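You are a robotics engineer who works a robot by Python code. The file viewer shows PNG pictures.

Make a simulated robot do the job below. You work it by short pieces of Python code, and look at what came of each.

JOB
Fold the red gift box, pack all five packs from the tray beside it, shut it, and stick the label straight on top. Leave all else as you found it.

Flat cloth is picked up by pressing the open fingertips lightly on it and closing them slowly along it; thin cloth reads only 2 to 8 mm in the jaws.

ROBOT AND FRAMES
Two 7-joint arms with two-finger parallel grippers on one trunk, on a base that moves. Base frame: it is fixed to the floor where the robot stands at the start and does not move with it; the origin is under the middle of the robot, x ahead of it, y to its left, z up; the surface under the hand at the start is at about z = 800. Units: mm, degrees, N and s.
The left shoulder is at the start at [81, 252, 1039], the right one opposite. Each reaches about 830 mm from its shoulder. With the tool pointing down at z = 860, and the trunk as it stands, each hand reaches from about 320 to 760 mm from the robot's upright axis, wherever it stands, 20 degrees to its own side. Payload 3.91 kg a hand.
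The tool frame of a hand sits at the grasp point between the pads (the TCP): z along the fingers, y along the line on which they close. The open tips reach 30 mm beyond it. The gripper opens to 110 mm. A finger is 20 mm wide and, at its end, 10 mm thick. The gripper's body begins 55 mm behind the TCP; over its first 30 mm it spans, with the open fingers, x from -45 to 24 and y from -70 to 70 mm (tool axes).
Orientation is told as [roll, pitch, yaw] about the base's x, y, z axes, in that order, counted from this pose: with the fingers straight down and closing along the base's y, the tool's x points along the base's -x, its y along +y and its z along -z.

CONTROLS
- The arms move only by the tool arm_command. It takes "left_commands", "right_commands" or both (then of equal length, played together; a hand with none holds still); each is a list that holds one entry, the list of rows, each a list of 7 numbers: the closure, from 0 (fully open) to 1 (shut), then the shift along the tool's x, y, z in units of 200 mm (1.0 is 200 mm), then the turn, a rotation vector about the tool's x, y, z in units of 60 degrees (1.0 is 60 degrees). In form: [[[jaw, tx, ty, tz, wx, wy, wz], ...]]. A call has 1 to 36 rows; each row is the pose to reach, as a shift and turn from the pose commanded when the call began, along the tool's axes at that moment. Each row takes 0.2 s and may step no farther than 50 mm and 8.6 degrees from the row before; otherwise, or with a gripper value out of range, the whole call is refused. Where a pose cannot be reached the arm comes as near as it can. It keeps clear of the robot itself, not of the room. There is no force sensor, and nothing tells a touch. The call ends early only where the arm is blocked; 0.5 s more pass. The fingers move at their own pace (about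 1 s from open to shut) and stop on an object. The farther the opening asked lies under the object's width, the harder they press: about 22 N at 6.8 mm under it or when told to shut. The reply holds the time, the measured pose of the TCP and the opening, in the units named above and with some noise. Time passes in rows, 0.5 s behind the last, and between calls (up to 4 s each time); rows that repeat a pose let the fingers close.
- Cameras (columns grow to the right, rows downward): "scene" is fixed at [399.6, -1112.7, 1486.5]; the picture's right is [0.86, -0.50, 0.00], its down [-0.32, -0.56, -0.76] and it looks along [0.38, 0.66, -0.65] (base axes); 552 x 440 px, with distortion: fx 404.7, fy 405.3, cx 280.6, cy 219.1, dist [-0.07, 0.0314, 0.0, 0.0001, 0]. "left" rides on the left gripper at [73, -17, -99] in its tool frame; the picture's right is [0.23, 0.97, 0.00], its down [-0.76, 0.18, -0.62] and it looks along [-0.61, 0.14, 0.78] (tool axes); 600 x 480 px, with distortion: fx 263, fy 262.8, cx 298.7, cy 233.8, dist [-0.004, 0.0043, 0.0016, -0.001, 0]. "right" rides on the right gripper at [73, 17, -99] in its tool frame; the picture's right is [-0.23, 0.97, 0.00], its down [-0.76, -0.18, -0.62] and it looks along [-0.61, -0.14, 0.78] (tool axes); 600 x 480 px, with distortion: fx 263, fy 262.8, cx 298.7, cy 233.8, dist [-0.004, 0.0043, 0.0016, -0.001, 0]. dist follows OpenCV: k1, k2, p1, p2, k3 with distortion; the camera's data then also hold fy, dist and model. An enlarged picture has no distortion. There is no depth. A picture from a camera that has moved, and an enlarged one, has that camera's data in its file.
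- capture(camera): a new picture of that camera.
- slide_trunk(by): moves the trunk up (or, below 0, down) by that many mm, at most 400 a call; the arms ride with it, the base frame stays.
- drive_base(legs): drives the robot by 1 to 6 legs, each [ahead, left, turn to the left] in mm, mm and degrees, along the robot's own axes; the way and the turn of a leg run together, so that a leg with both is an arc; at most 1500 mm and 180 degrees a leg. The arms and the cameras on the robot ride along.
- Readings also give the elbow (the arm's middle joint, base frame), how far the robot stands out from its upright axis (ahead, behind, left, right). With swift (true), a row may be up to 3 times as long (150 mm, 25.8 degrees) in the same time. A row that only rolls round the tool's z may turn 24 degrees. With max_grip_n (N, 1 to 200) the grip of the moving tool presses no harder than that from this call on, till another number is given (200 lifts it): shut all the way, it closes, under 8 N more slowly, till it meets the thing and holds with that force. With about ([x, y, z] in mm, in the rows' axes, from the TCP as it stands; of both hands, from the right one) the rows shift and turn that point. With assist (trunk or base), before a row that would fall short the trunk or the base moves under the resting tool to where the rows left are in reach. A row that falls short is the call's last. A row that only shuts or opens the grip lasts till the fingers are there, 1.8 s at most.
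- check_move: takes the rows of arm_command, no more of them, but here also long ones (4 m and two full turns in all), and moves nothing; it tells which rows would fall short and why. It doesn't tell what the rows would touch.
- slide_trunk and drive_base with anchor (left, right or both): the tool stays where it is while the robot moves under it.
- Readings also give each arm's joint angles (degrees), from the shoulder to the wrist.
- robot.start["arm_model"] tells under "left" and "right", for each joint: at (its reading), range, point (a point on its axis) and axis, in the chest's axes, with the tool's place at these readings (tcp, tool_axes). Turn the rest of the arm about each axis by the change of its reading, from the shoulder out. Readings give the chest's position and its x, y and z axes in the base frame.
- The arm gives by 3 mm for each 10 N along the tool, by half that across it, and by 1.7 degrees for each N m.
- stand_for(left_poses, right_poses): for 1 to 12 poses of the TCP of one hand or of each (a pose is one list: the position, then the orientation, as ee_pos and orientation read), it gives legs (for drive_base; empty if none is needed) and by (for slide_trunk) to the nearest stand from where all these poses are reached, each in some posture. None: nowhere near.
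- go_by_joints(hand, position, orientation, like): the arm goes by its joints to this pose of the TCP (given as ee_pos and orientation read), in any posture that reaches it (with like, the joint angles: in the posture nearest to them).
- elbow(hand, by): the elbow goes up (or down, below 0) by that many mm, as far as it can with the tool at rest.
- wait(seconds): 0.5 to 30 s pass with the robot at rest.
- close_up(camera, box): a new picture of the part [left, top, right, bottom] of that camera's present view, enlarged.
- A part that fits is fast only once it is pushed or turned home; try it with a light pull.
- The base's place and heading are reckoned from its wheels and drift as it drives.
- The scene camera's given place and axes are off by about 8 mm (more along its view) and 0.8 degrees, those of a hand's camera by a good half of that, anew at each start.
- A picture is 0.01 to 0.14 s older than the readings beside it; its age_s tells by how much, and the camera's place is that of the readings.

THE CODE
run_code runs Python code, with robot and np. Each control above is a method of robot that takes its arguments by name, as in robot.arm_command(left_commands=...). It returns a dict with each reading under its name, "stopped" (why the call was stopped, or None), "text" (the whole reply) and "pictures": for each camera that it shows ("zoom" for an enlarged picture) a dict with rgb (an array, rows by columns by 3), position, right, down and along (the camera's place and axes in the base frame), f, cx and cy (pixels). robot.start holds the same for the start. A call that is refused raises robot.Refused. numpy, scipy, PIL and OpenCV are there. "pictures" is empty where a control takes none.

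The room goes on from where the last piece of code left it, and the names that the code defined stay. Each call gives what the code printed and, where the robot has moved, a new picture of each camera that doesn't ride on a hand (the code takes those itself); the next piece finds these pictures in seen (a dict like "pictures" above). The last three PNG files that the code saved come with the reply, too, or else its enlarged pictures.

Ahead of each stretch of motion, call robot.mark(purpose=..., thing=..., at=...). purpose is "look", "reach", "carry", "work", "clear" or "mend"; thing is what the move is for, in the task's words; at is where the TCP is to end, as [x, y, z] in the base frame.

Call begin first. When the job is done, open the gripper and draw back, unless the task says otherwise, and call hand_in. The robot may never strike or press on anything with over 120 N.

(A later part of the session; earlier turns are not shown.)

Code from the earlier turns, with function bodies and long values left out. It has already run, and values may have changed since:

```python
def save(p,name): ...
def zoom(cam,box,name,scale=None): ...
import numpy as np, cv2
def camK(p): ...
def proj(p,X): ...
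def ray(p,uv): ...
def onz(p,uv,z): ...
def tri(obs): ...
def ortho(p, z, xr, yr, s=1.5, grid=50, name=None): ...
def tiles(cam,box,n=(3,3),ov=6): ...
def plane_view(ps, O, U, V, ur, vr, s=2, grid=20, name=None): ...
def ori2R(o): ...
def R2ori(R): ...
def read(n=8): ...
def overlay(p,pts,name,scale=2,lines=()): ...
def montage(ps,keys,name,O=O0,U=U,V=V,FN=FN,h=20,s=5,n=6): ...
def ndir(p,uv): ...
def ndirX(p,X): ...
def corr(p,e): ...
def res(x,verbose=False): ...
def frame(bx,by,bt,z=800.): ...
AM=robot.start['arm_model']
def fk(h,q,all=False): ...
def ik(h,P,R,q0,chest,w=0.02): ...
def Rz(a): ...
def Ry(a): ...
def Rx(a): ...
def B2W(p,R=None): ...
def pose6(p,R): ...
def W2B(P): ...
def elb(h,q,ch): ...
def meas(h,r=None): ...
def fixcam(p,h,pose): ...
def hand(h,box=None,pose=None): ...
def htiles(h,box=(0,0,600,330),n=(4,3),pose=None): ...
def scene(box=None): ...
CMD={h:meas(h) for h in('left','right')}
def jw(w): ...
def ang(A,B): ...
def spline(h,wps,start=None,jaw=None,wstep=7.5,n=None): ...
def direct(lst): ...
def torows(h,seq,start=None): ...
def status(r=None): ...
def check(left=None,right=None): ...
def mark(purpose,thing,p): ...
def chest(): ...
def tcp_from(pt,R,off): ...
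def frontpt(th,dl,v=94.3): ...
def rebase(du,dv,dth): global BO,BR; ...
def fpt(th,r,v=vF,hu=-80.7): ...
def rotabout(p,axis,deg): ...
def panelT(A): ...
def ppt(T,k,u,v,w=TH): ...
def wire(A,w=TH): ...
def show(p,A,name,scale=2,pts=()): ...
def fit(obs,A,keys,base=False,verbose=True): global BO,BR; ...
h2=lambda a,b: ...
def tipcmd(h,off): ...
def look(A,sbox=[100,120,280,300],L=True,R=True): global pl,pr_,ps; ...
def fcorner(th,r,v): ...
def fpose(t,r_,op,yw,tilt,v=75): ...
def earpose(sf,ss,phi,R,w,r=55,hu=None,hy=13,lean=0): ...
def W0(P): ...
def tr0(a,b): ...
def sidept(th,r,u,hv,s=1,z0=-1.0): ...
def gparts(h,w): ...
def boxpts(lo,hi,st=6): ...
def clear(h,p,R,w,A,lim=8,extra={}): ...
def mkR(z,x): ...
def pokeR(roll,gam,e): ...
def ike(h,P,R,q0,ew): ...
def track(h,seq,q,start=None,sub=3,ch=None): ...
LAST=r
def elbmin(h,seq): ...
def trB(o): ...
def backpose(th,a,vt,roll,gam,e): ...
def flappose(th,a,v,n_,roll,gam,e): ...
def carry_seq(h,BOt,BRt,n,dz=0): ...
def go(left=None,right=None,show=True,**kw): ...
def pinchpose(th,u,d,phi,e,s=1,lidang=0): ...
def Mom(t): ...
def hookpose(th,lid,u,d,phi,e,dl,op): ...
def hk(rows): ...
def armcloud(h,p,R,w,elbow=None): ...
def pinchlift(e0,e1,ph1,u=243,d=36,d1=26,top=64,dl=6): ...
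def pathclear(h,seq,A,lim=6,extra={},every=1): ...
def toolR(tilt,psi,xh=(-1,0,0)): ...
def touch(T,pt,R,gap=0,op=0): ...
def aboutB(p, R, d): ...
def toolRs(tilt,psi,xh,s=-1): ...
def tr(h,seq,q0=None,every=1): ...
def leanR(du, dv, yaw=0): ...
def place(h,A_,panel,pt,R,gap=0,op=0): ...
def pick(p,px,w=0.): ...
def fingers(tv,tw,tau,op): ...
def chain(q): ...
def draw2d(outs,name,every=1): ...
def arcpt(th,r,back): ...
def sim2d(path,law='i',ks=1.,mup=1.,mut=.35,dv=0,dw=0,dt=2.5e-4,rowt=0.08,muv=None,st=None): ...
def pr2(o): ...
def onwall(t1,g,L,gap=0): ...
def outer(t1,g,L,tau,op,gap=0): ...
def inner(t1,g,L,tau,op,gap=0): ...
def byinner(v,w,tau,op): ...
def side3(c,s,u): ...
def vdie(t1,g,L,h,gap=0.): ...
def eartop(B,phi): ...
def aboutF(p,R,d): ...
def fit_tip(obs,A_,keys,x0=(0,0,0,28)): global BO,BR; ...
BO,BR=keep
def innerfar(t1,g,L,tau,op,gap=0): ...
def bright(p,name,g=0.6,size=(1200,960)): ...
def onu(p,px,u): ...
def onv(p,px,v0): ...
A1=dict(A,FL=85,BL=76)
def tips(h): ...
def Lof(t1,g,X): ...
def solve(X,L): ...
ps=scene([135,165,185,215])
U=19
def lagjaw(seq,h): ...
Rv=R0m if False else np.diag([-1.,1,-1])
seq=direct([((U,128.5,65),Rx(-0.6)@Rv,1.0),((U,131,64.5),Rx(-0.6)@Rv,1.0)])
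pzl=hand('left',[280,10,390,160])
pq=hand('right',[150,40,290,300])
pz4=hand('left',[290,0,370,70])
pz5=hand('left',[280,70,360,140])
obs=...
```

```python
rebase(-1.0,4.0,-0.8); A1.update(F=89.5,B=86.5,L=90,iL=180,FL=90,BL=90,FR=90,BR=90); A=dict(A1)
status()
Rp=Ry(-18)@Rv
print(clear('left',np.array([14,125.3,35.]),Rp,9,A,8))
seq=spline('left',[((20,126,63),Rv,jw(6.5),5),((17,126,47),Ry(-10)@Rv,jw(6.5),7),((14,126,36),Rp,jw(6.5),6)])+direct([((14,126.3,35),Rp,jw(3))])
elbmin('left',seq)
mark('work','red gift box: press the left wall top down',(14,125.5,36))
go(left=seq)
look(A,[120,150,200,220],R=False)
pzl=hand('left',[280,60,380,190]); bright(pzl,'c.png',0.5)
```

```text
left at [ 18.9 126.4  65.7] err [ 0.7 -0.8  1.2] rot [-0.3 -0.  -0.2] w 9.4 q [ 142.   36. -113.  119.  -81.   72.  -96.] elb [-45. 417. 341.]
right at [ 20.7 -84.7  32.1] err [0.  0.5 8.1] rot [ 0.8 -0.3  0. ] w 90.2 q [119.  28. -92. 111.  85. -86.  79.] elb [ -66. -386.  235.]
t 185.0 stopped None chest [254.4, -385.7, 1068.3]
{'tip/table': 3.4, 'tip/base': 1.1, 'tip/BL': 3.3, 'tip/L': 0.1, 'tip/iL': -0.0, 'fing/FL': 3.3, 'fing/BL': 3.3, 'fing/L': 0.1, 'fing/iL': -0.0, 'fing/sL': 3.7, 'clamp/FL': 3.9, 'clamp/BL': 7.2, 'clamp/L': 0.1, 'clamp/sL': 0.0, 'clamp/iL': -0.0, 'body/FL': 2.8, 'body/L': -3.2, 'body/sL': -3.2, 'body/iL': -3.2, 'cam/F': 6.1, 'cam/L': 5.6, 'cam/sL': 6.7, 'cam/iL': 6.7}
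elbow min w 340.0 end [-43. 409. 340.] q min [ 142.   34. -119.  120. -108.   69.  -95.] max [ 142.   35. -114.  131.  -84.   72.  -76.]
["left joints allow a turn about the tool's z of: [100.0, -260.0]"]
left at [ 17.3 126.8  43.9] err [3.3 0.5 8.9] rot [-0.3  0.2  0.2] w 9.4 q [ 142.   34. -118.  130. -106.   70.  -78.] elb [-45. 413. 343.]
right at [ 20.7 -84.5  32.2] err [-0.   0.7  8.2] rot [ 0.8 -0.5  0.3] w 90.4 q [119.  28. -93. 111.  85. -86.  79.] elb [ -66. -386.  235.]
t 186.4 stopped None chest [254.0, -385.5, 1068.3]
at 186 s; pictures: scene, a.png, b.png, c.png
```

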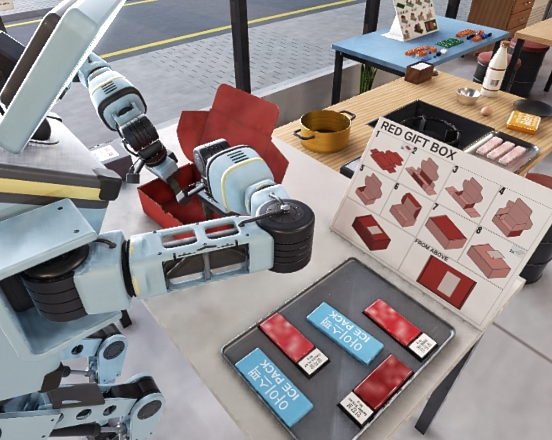

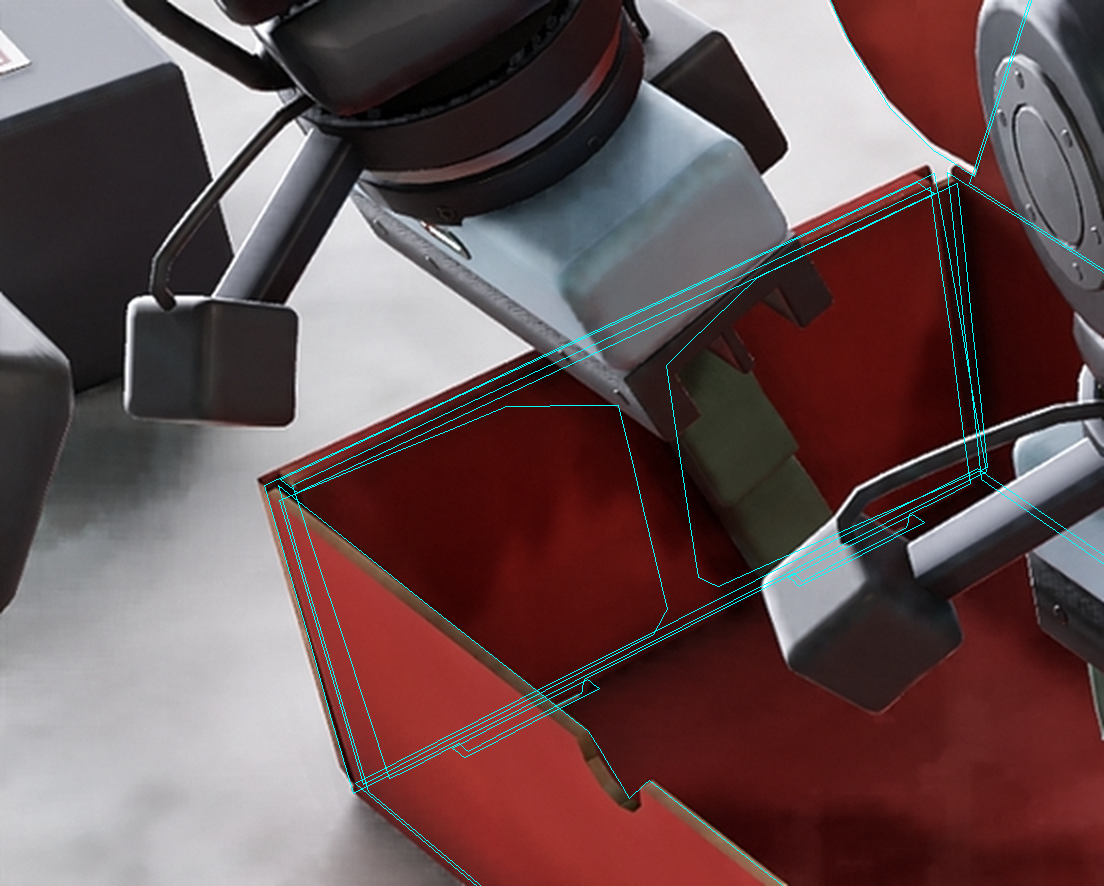

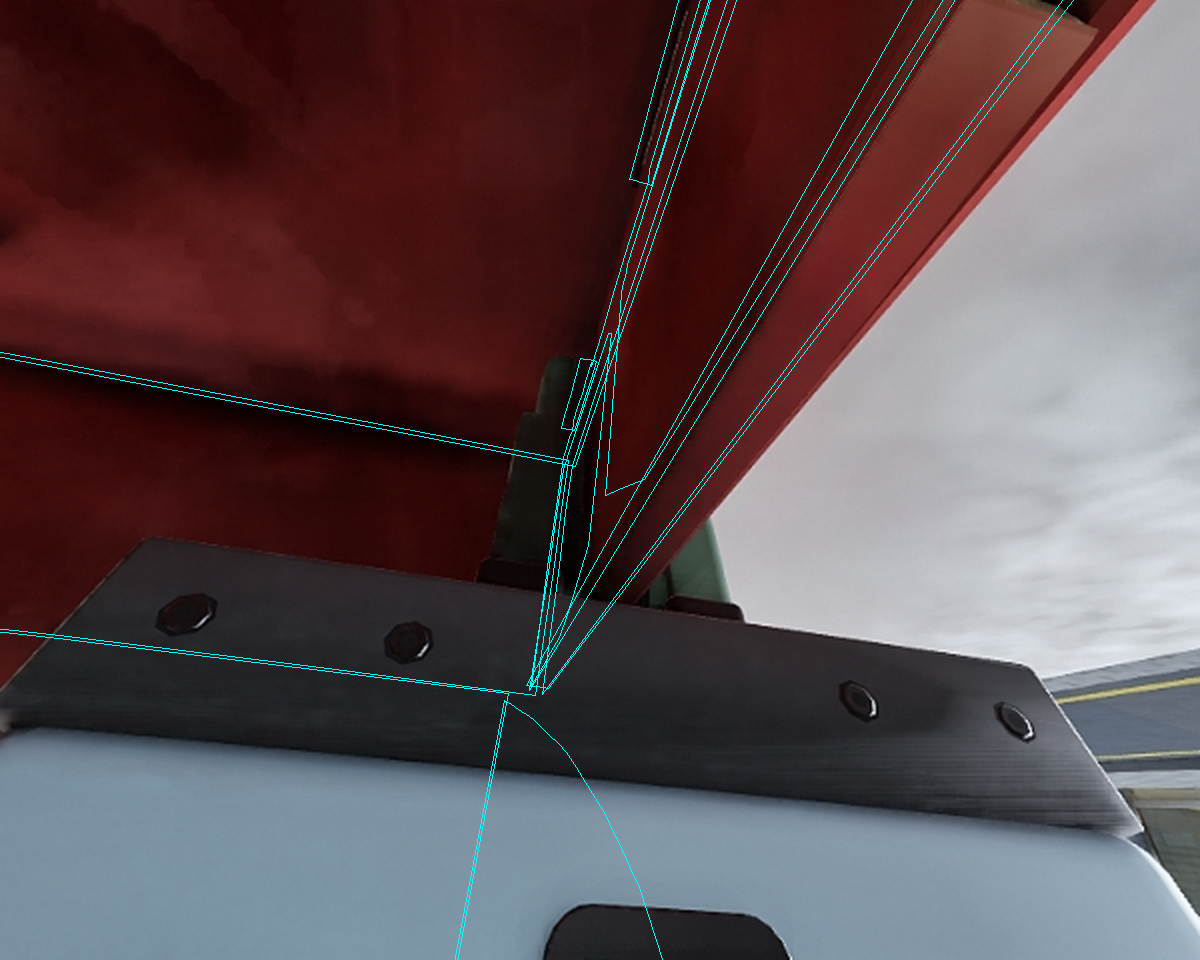

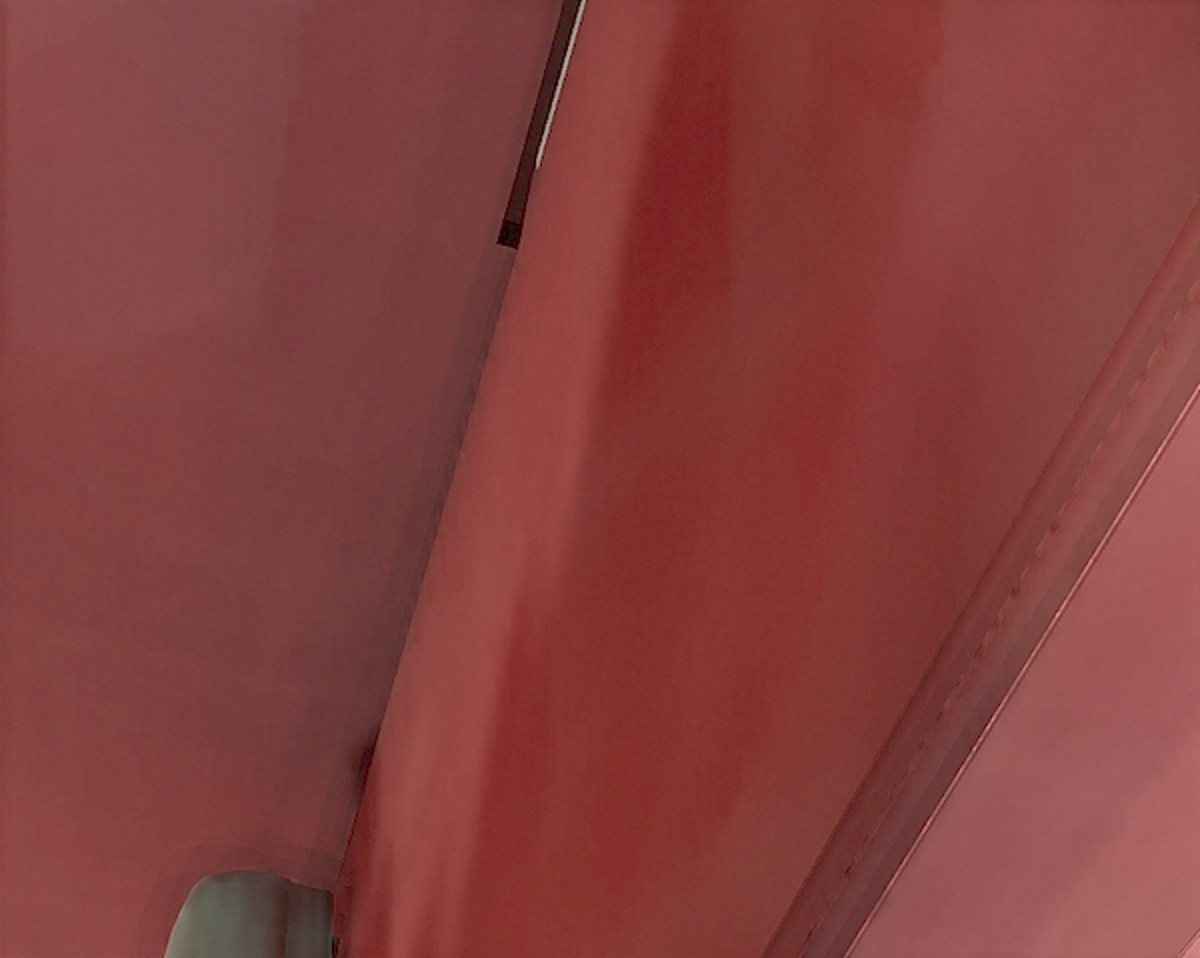

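```python
seq=direct([((14,126.3,34),Rp,jw(7.3)),((14,126.3,29),Rp,jw(7.3)),((14,126.3,24),Rp,jw(7.3)),((14,126.3,22),Rp,jw(7.3))])
mark('work','red gift box: press the left wall top down',(14,126,36))
go(left=seq)
pl=hand('left'); show(pl,A,'a.png')
pzl=hand('left',[400,0,600,160]); bright(pzl,'b.png',0.6)
pz4=hand('left',[290,0,400,130]); bright(pz4,'c.png',0.45)
```

```text
["left joints allow a turn about the tool's z of: [110.0, -260.0]"]
left at [ 14.8 126.   36.9] err [ 0.8 -0.3 14.9] rot [-0.5  0.8  0.4] w 9.7 q [ 141.   34. -118.  130. -107.   69.  -77.] elb [-40. 414. 338.]
right at [ 20.6 -84.4  32.2] err [-0.1  0.9  8.2] rot [ 0.8 -0.5  0.2] w 90.4 q [119.  28. -93. 111.  85. -86.  79.] elb [ -66. -383.  240.]
t 187.4 stopped None chest [252.5, -385.6, 1069.3]
at 187 s; pictures: scene, a.png, b.png, c.png
```

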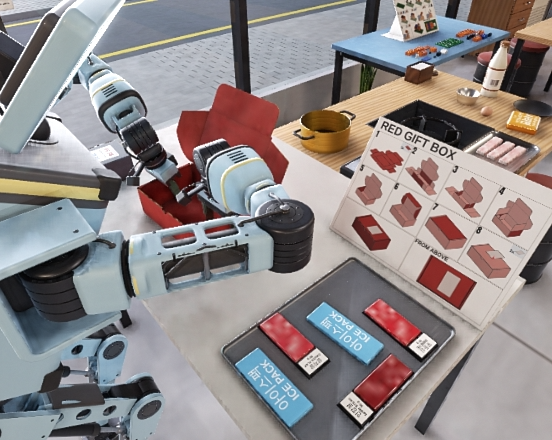

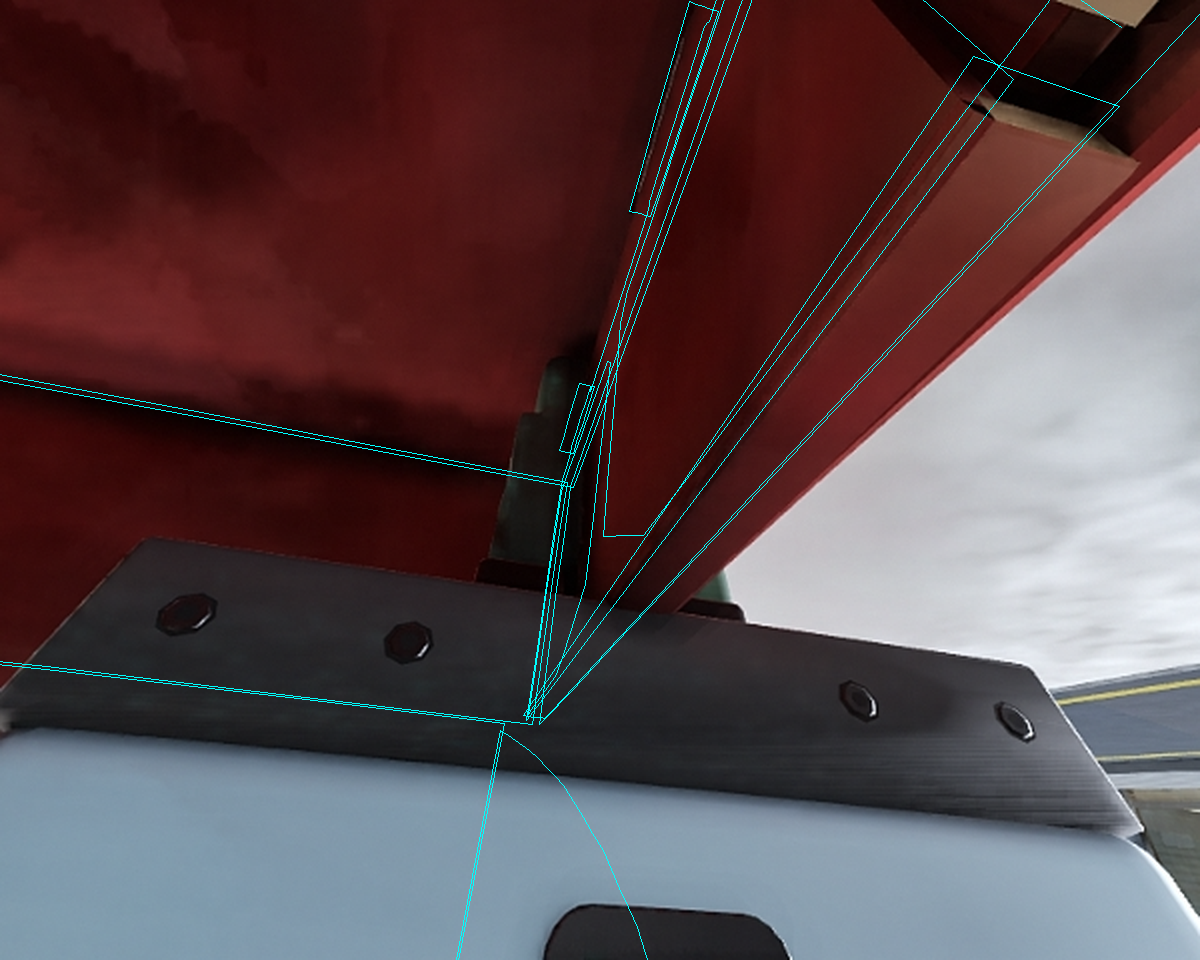

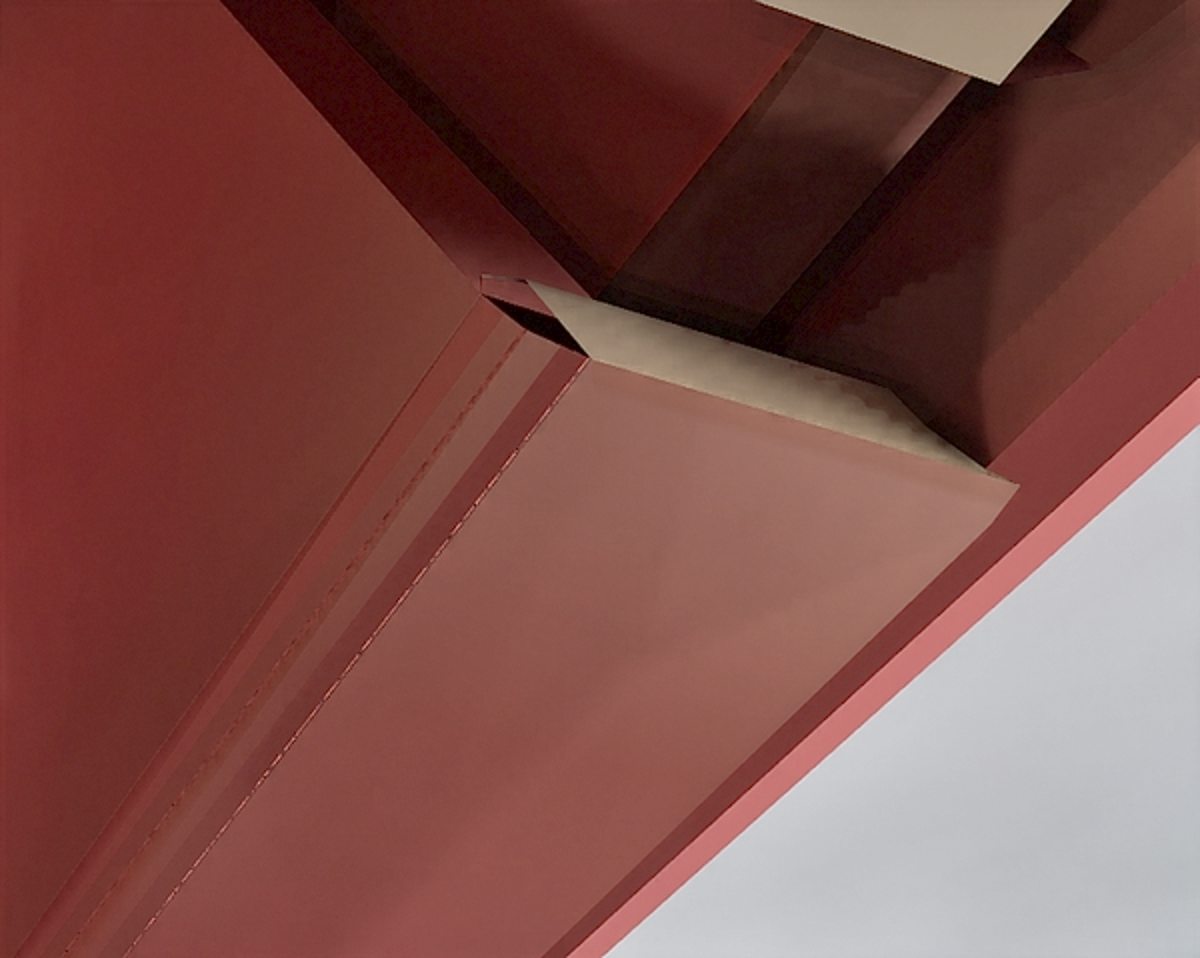

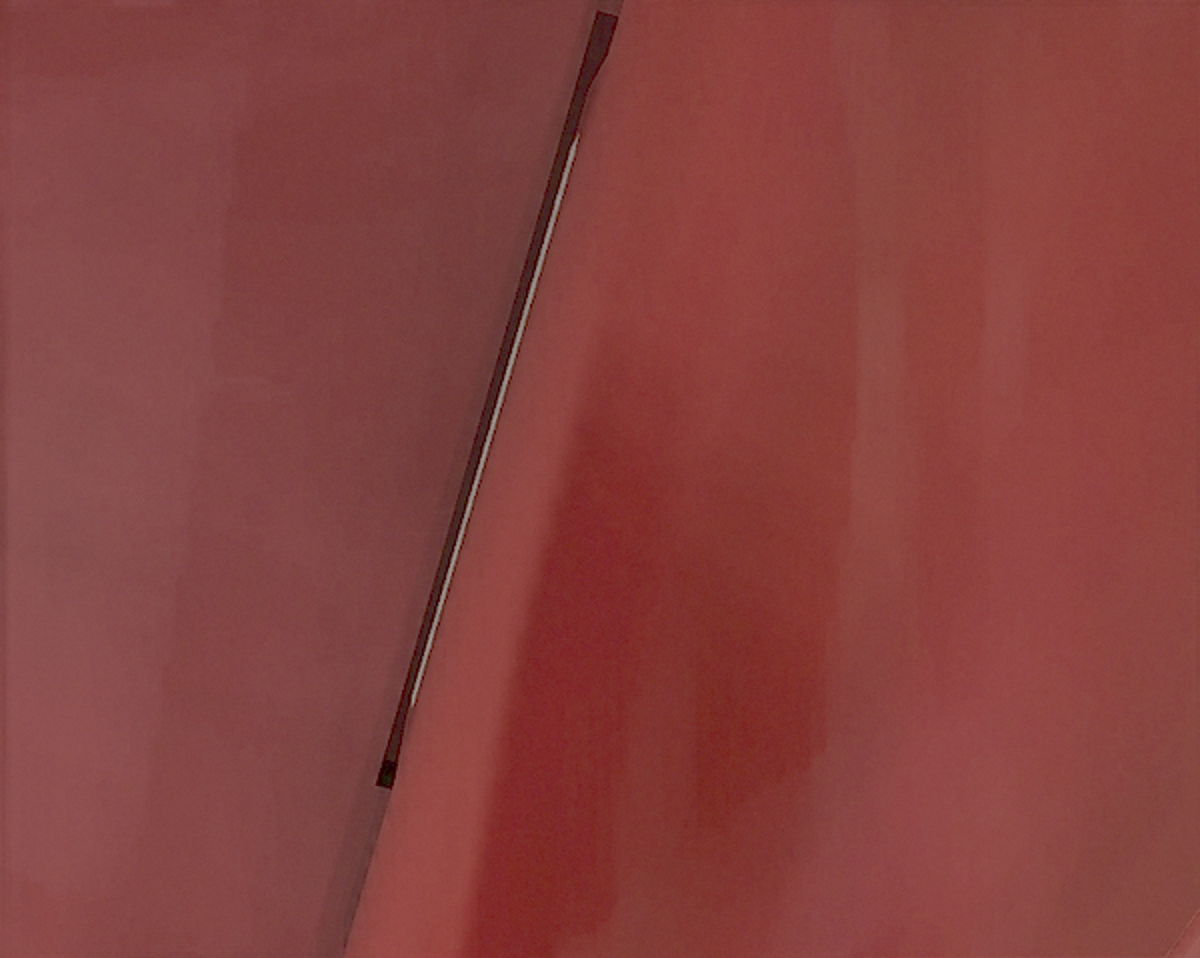

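```python
for uu in(-79,-77):
    a_=onu(pzl,h2(592,358),uu); b_=onu(pzl,h2(1018,485),uu); print(a_,b_, np.degrees(np.arctan2(a_[2]-b_[2],abs(b_[1]-a_[1]))))
pt=scene([210,250,470,440]); bright(pt,'a.png',1.0)
pc=scene([330,110,540,330]); bright(pc,'b.png',1.0)
```

```text
[-79.   120.41  87.89] [-79.   125.89  87.46] 4.443255440158943
[-77.   125.7   79.66] [-77.   133.6   79.04] 4.4432554401589
at 187 s; pictures: a.png, b.png
```

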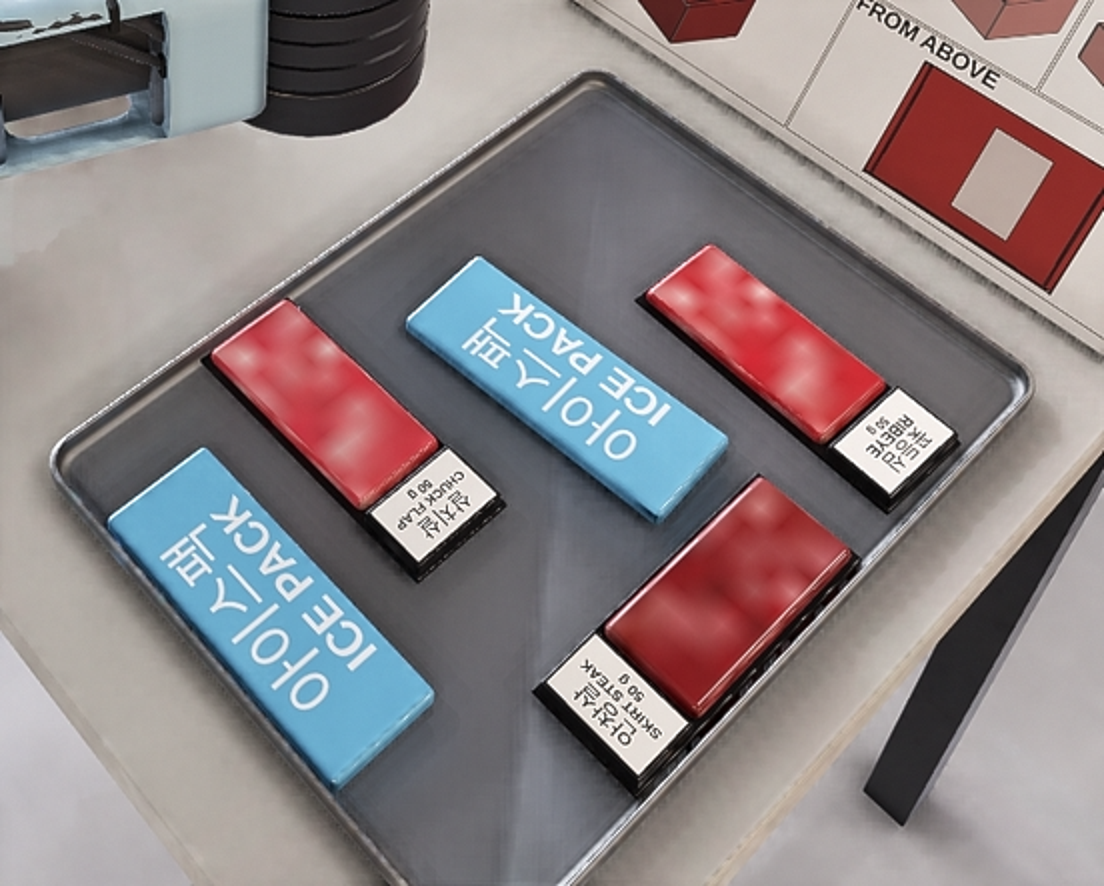

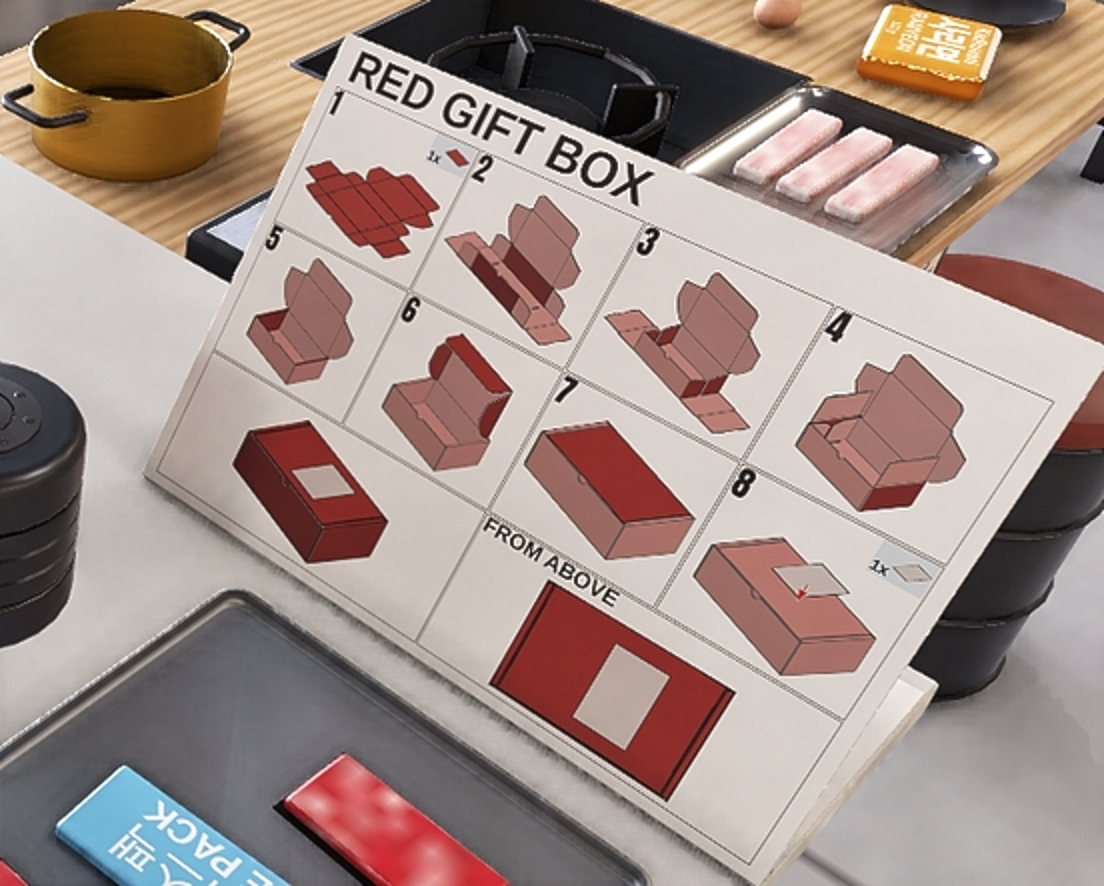

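```python
PK={'ice1':([(107,521),(205,447),(435,693),(335,783)],15),'ice2':([(405,321),(478,255),(729,438),(658,514)],15),
'chuck':([(202,357),(287,297),(506,503),(417,568)],14),'rib':([(635,297),(709,243),(959,436),(890,499)],14),'skirt':([(532,689),(758,474),(860,558),(638,781)],14)}
def rect(pts):
    pts=np.array(pts)[:,:2]; c=pts.mean(0); e=[(pts[1]-pts[0]+pts[2]-pts[3])/2,(pts[2]-pts[1]+pts[3]-pts[0])/2]; e.sort(key=np.linalg.norm)
    a=np.degrees(np.arctan2(e[1][1],e[1][0]))%180
    return c.round(1),round(float(np.linalg.norm(e[1])),1),round(float(np.linalg.norm(e[0])),1),round(float(a),1)
for k,(px,w) in PK.items():
    P=[pick(pt,h2(*q),w) for q in px]; print(k,rect(P),np.round(P,0)[:,:2].tolist())
for q in [(50,468),(330,800),(400,885),(595,70),(1030,385),(560,885),(200,345)]: print(q,pick(pt,h2(*q),20).round(0))
plane_view(pt,BO+[0,0,15],BR[:,0],BR[:,1],(-240,240),(-680,-300),s=2,grid=20,name='a.png')
print(W2B([196,-395,0]),W2B(LAST['chest position']))
for h in('left','right'):
    cp,cR=chest(); pts=fk(h,np.array(LAST[h+'_joint angles']),True)[2]; print(h,[W2B(cp+cR@p).round(0).tolist() for p in pts]); print(np.array(AM[h]['range']).round(0).tolist())
```

```text
ice1 (array([-182.8, -472.8]), 147.7, 54.3, 86.1) [[-205.0, -397.0], [-150.0, -401.0], [-161.0, -549.0], [-215.0, -544.0]]
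ice2 (array([  -7. , -493.2]), 147.8, 54.7, 90.5) [[-35.0, -420.0], [20.0, -419.0], [20.0, -568.0], [-33.0, -567.0]]
chuck (array([ -96.1, -439. ]), 145.8, 52.1, 86.4) [[-118.0, -364.0], [-65.0, -368.0], [-76.0, -516.0], [-126.0, -508.0]]
rib (array([  76.3, -565.9]), 145.1, 52.5, 85.4) [[55.0, -490.0], [109.0, -497.0], [96.0, -641.0], [45.0, -635.0]]
skirt (array([ -59.3, -607.3]), 145.1, 52.5, 175.1) [[-132.0, -575.0], [15.0, -587.0], [11.0, -640.0], [-131.0, -627.0]]
(50, 468) [-208. -362.   20.]
(330, 800) [-222. -549.   20.]
(400, 885) [-225. -587.   20.]
(595, 70) [ 162. -385.   20.]
(1030, 385) [ 139. -652.   20.]
(560, 885) [-184. -629.   20.]
(200, 345) [-117. -362.   20.]
[-424.82   20.24 -800.  ] [-367.85   14.31  269.3 ]
left [[-339.0, 195.0, 259.0], [-334.0, 265.0, 259.0], [-253.0, 316.0, 285.0], [-45.0, 412.0, 339.0], [-24.0, 319.0, 301.0], [-42.0, 128.0, 219.0], [-25.0, 127.0, 166.0]]
[[-66.0, 170.0], [-23.0, 147.0], [-147.0, 147.0], [2.0, 144.0], [-164.0, 164.0], [-115.0, 115.0], [-172.0, 172.0]]
right [[-363.0, -168.0, 259.0], [-368.0, -238.0, 259.0], [-283.0, -290.0, 253.0], [-68.0, -386.0, 239.0], [-21.0, -295.0, 232.0], [17.0, -89.0, 222.0], [18.0, -88.0, 167.0]]
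[[-66.0, 170.0], [-23.0, 147.0], [-147.0, 147.0], [2.0, 144.0], [-164.0, 164.0], [-115.0, 115.0], [-172.0, 172.0]]
at 187 s; pictures: a.png
```

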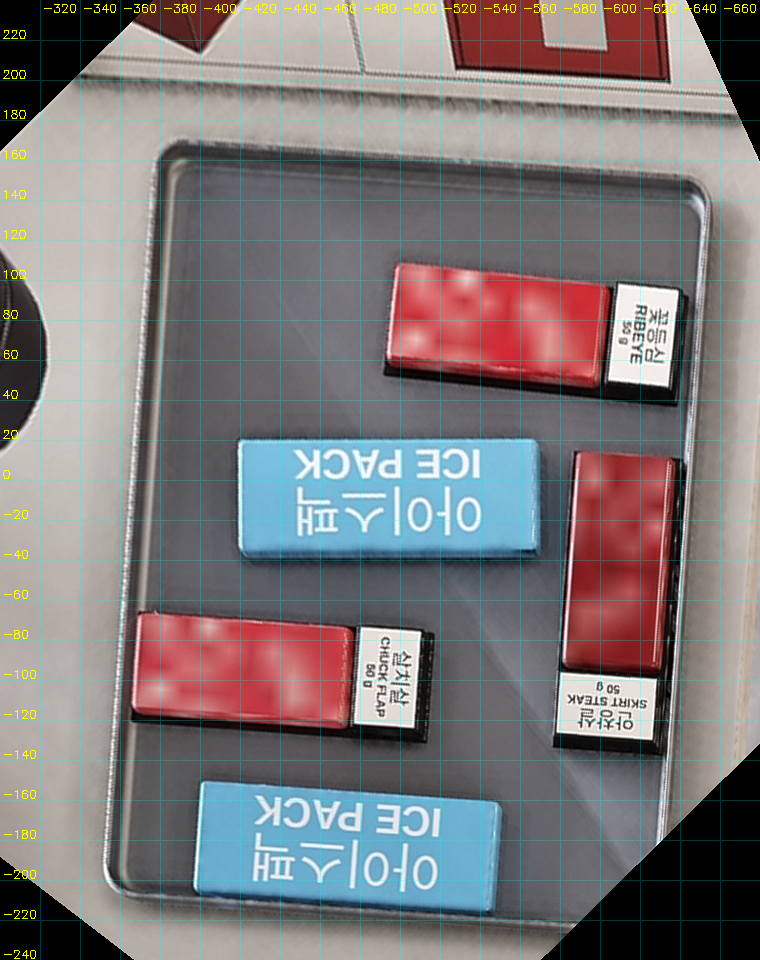

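```python
PP={k:rect([pick(pt,h2(*q),w) for q in px]) for k,(px,w) in PK.items()}
def Ryaw(a): return Rz(a)@Rv      # a=0: camera toward the robot; a=+90: camera toward -v
print((Ryaw(90)@[1,0,0]).round(2))
for sgn in(0,-180):
  q=np.array(LAST['right_joint angles']); st=CMD['right']
  for k in ['ice2','ice1','chuck','rib','skirt']:
    c,_,_,a=PP[k]; a=a-180 if k=='skirt' else a+sgn
    seq=spline('right',[((10,-60,150),Rv,0.3,45),((c[0],c[1],150),Ryaw(a),0.3,45),((c[0],c[1],35),Ryaw(a),0.3,45)],start=st)
    t=track('right',seq,q,start=st,sub=1); qq=np.array([x[0] for x in t]); e=np.array([x[1] for x in t])
    cp,cR=chest(); p,r=fk('right',qq[-1]); print(sgn,k,qq[-1].round(0),'elb',e[-1].round(0),'err',np.linalg.norm(cp+cR@p-seq[-1][0]).round(1),ang(cR@r,seq[-1][1]).round(1))
```

```text
[-0. -1.  0.]
0 ice2 [114.  81. -86. 104.  88. -86. -71.] elb [-306. -566.  248.] err 0.0 0.0
0 ice1 [118. 111. -94. 135.  85. -83. -65.] elb [-478. -554.  263.] err 0.1 0.0
0 chuck [113.  92. -88. 127.  86. -84. -55.] elb [-373. -572.  257.] err 0.0 0.0
0 rib [115.  67. -85.  72.  88. -87. -84.] elb [-231. -543.  241.] err 0.1 0.0
0 skirt [118.  91. -92.  94.  90. -84.   4.] elb [-364. -572.  256.] err 0.1 0.0
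-180 ice2 [121.  81. -94. 104.  88. -85. 109.] elb [-305. -567.  254.] err 0.0 0.0
-180 ice1 [125. 111. -99. 135.  85. -86. 115.] elb [-480. -553.  249.] err 0.1 0.0
-180 chuck [122.  92. -96. 127.  86. -85. 125.] elb [-373. -572.  255.] err 0.0 0.0
-180 rib [119.  67. -91.  72.  90. -85.  96.] elb [-231. -543.  249.] err 0.1 0.0
-180 skirt [118.  91. -92.  94.  90. -84.   4.] elb [-364. -572.  256.] err 0.1 0.0
at 187 s; pictures: none, as the robot has not moved
```

```python
c,_,_,a=PP['ice2']; a-=180
Pr=W2B(CMD['right'][0]); Rr=BR.T@CMD['right'][1]
sr=spline('right',[((Pr[0],Pr[1]+1,36),Rr,jw(102),8),((Pr[0]-2,Pr[1],90),Rv,jw(102),35),((Pr[0]-8,-115,140),Ryaw(-8),jw(95),40),((0,-300,170),Ryaw(-48),jw(85),45),((c[0],c[1]+10,160),Ryaw(a),jw(76),45)])
sl=spline('left',[((14,126,38),Rp,jw(24),8),((6,126,90),Ry(-12)@Rv,jw(26),30),((4,134,135),Ry(-6)@Rv,jw(28),35),((20,205,195),Rv,jw(30),35)])
print(len(sr),len(sl),pathclear('right',sr[2:],A,6),pathclear('left',sl[2:],A,4)); elbmin('right',sr); elbmin('left',sl)
mark('reach','ice pack (first)',(c[0],c[1]+10,160))
go(left=sl,right=sr)
pl=hand('left'); show(pl,A,'a.png'); pr_=hand('right'); bright(pr_,'b.png',0.9)
ps=scene([110,100,300,270]); show(ps,A,'c.png')
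```

```text
16 8 {} {}
elbow min w 239.0 end [-296. -564.  278.] q min [ 119.   27.  -93.  103.   85. -103.   79.] max [133.  79. -84. 118. 102. -86. 111.]
elbow min w 334.0 end [-115.  482.  386.] q min [ 140.   34. -119.  118. -110.   69. -111.] max [ 157.   49. -108.  130.  -67.   88.  -76.]
["left joints allow a turn about the tool's z of: [60.0, -280.0]", "right joints allow a turn about the tool's z of: [60.0, -280.0]"]
left at [ 21.2 205.9 198.1] err [1.2 0.9 3.1] rot [-0.5  0.  -0.2] w 29.9 q [ 152.   50. -101.  118.  -68.   91. -110.] elb [-107.  487.  369.]
right at [  -9.4 -481.3  163.4] err [-2.4  1.9  3.4] rot [-0.7 -0.   0.1] w 76.6 q [ 131.   79.  -83.  104.   95. -105.  111.] elb [-295. -565.  277.]
t 191.6 stopped None chest [255.3, -384.6, 1067.8]
at 192 s; pictures: scene, a.png, b.png, c.png
```

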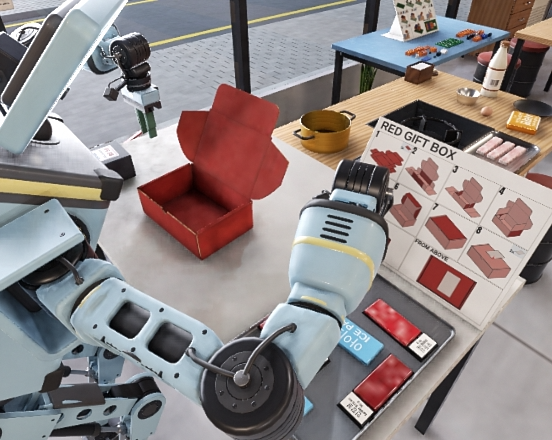

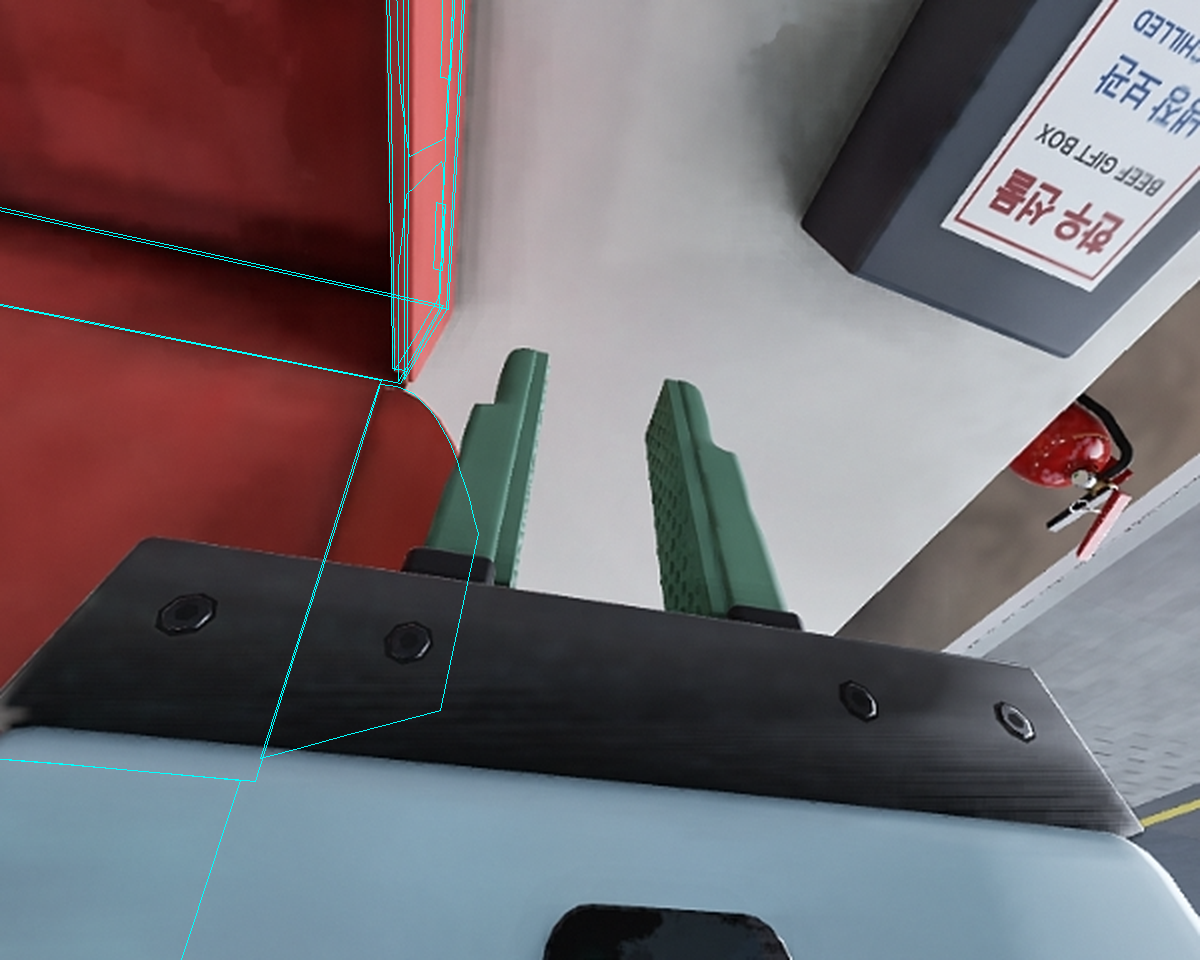

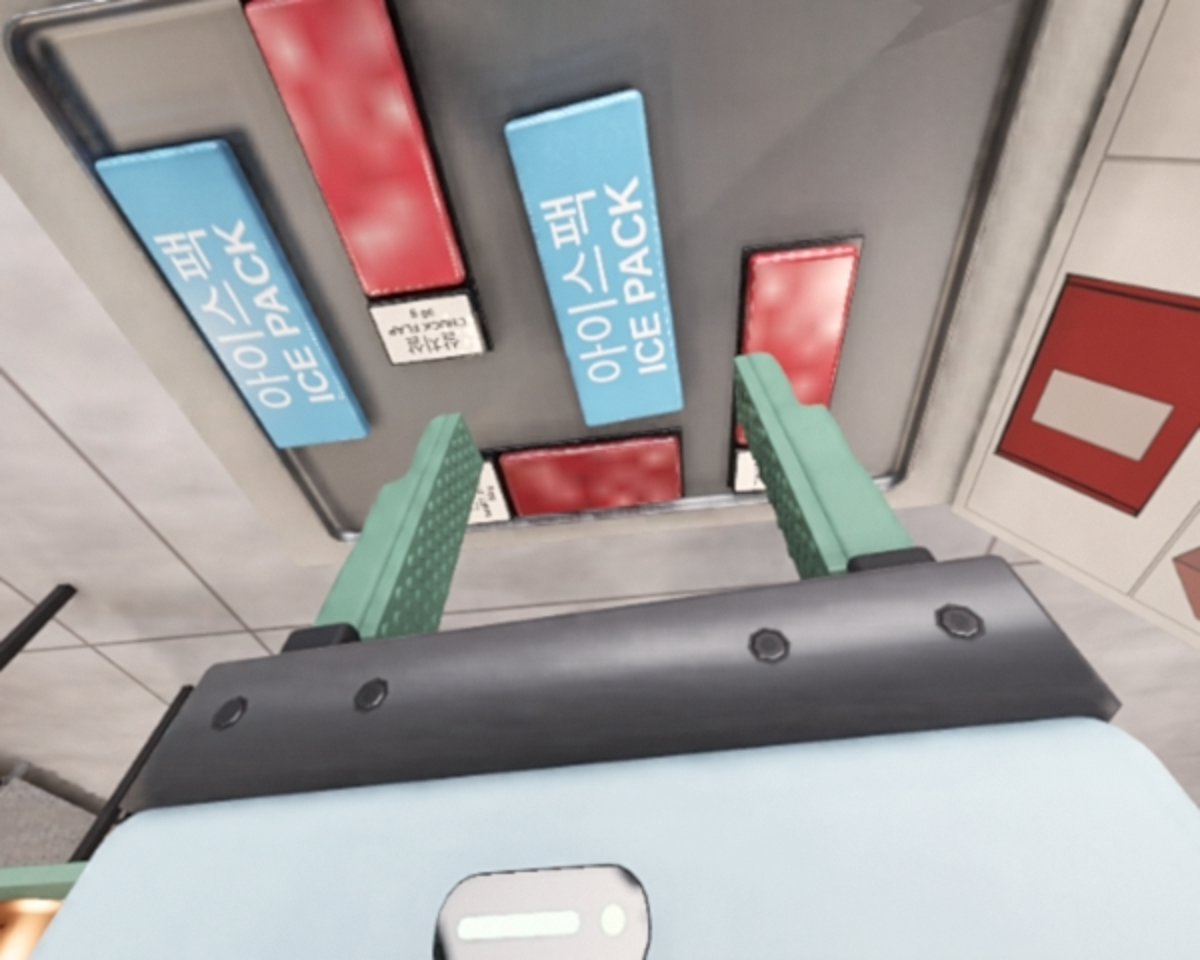

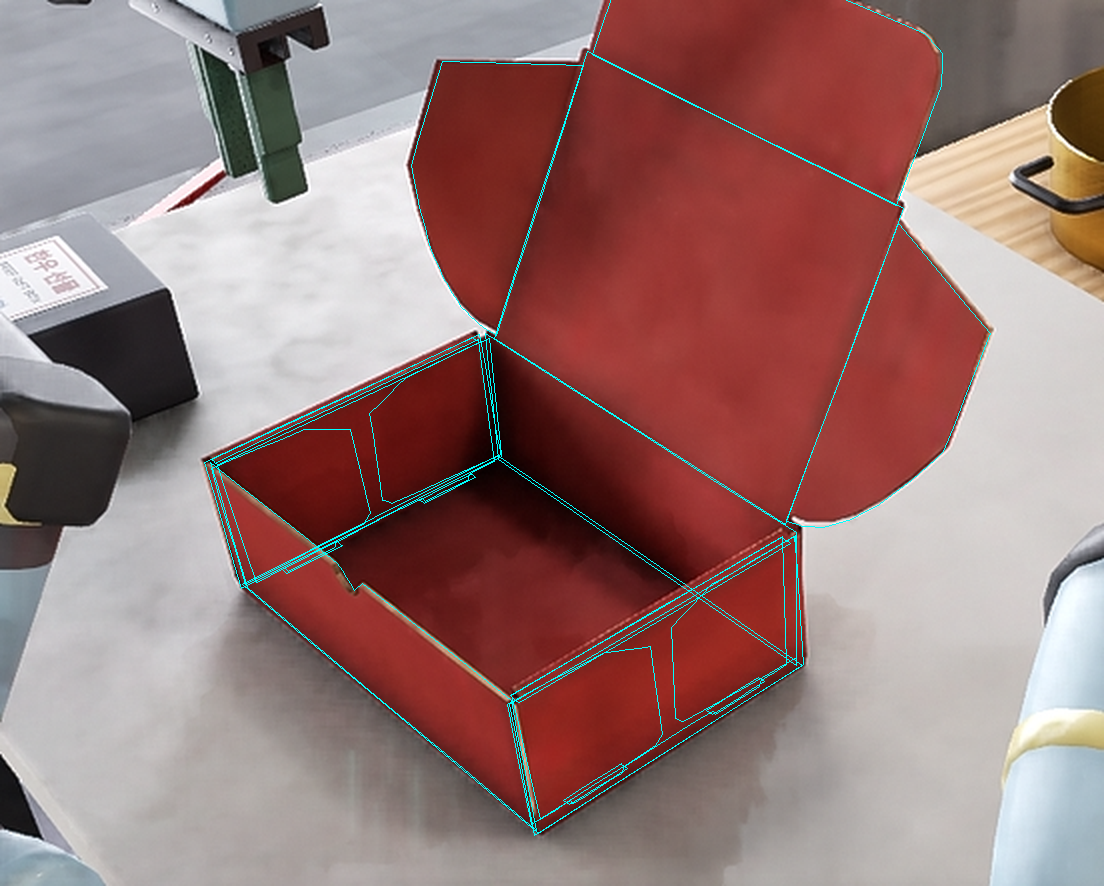

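```python
z1=hand('right',[0,0,260,240]); bright(z1,'a.png',1.0)
z2=hand('right',[210,20,470,280]); bright(z2,'b.png',1.0)
z3=hand('right',[30,60,110,160]); bright(z3,'c.png',0.8)
```

```text
at 192 s; pictures: a.png, b.png, c.png
```

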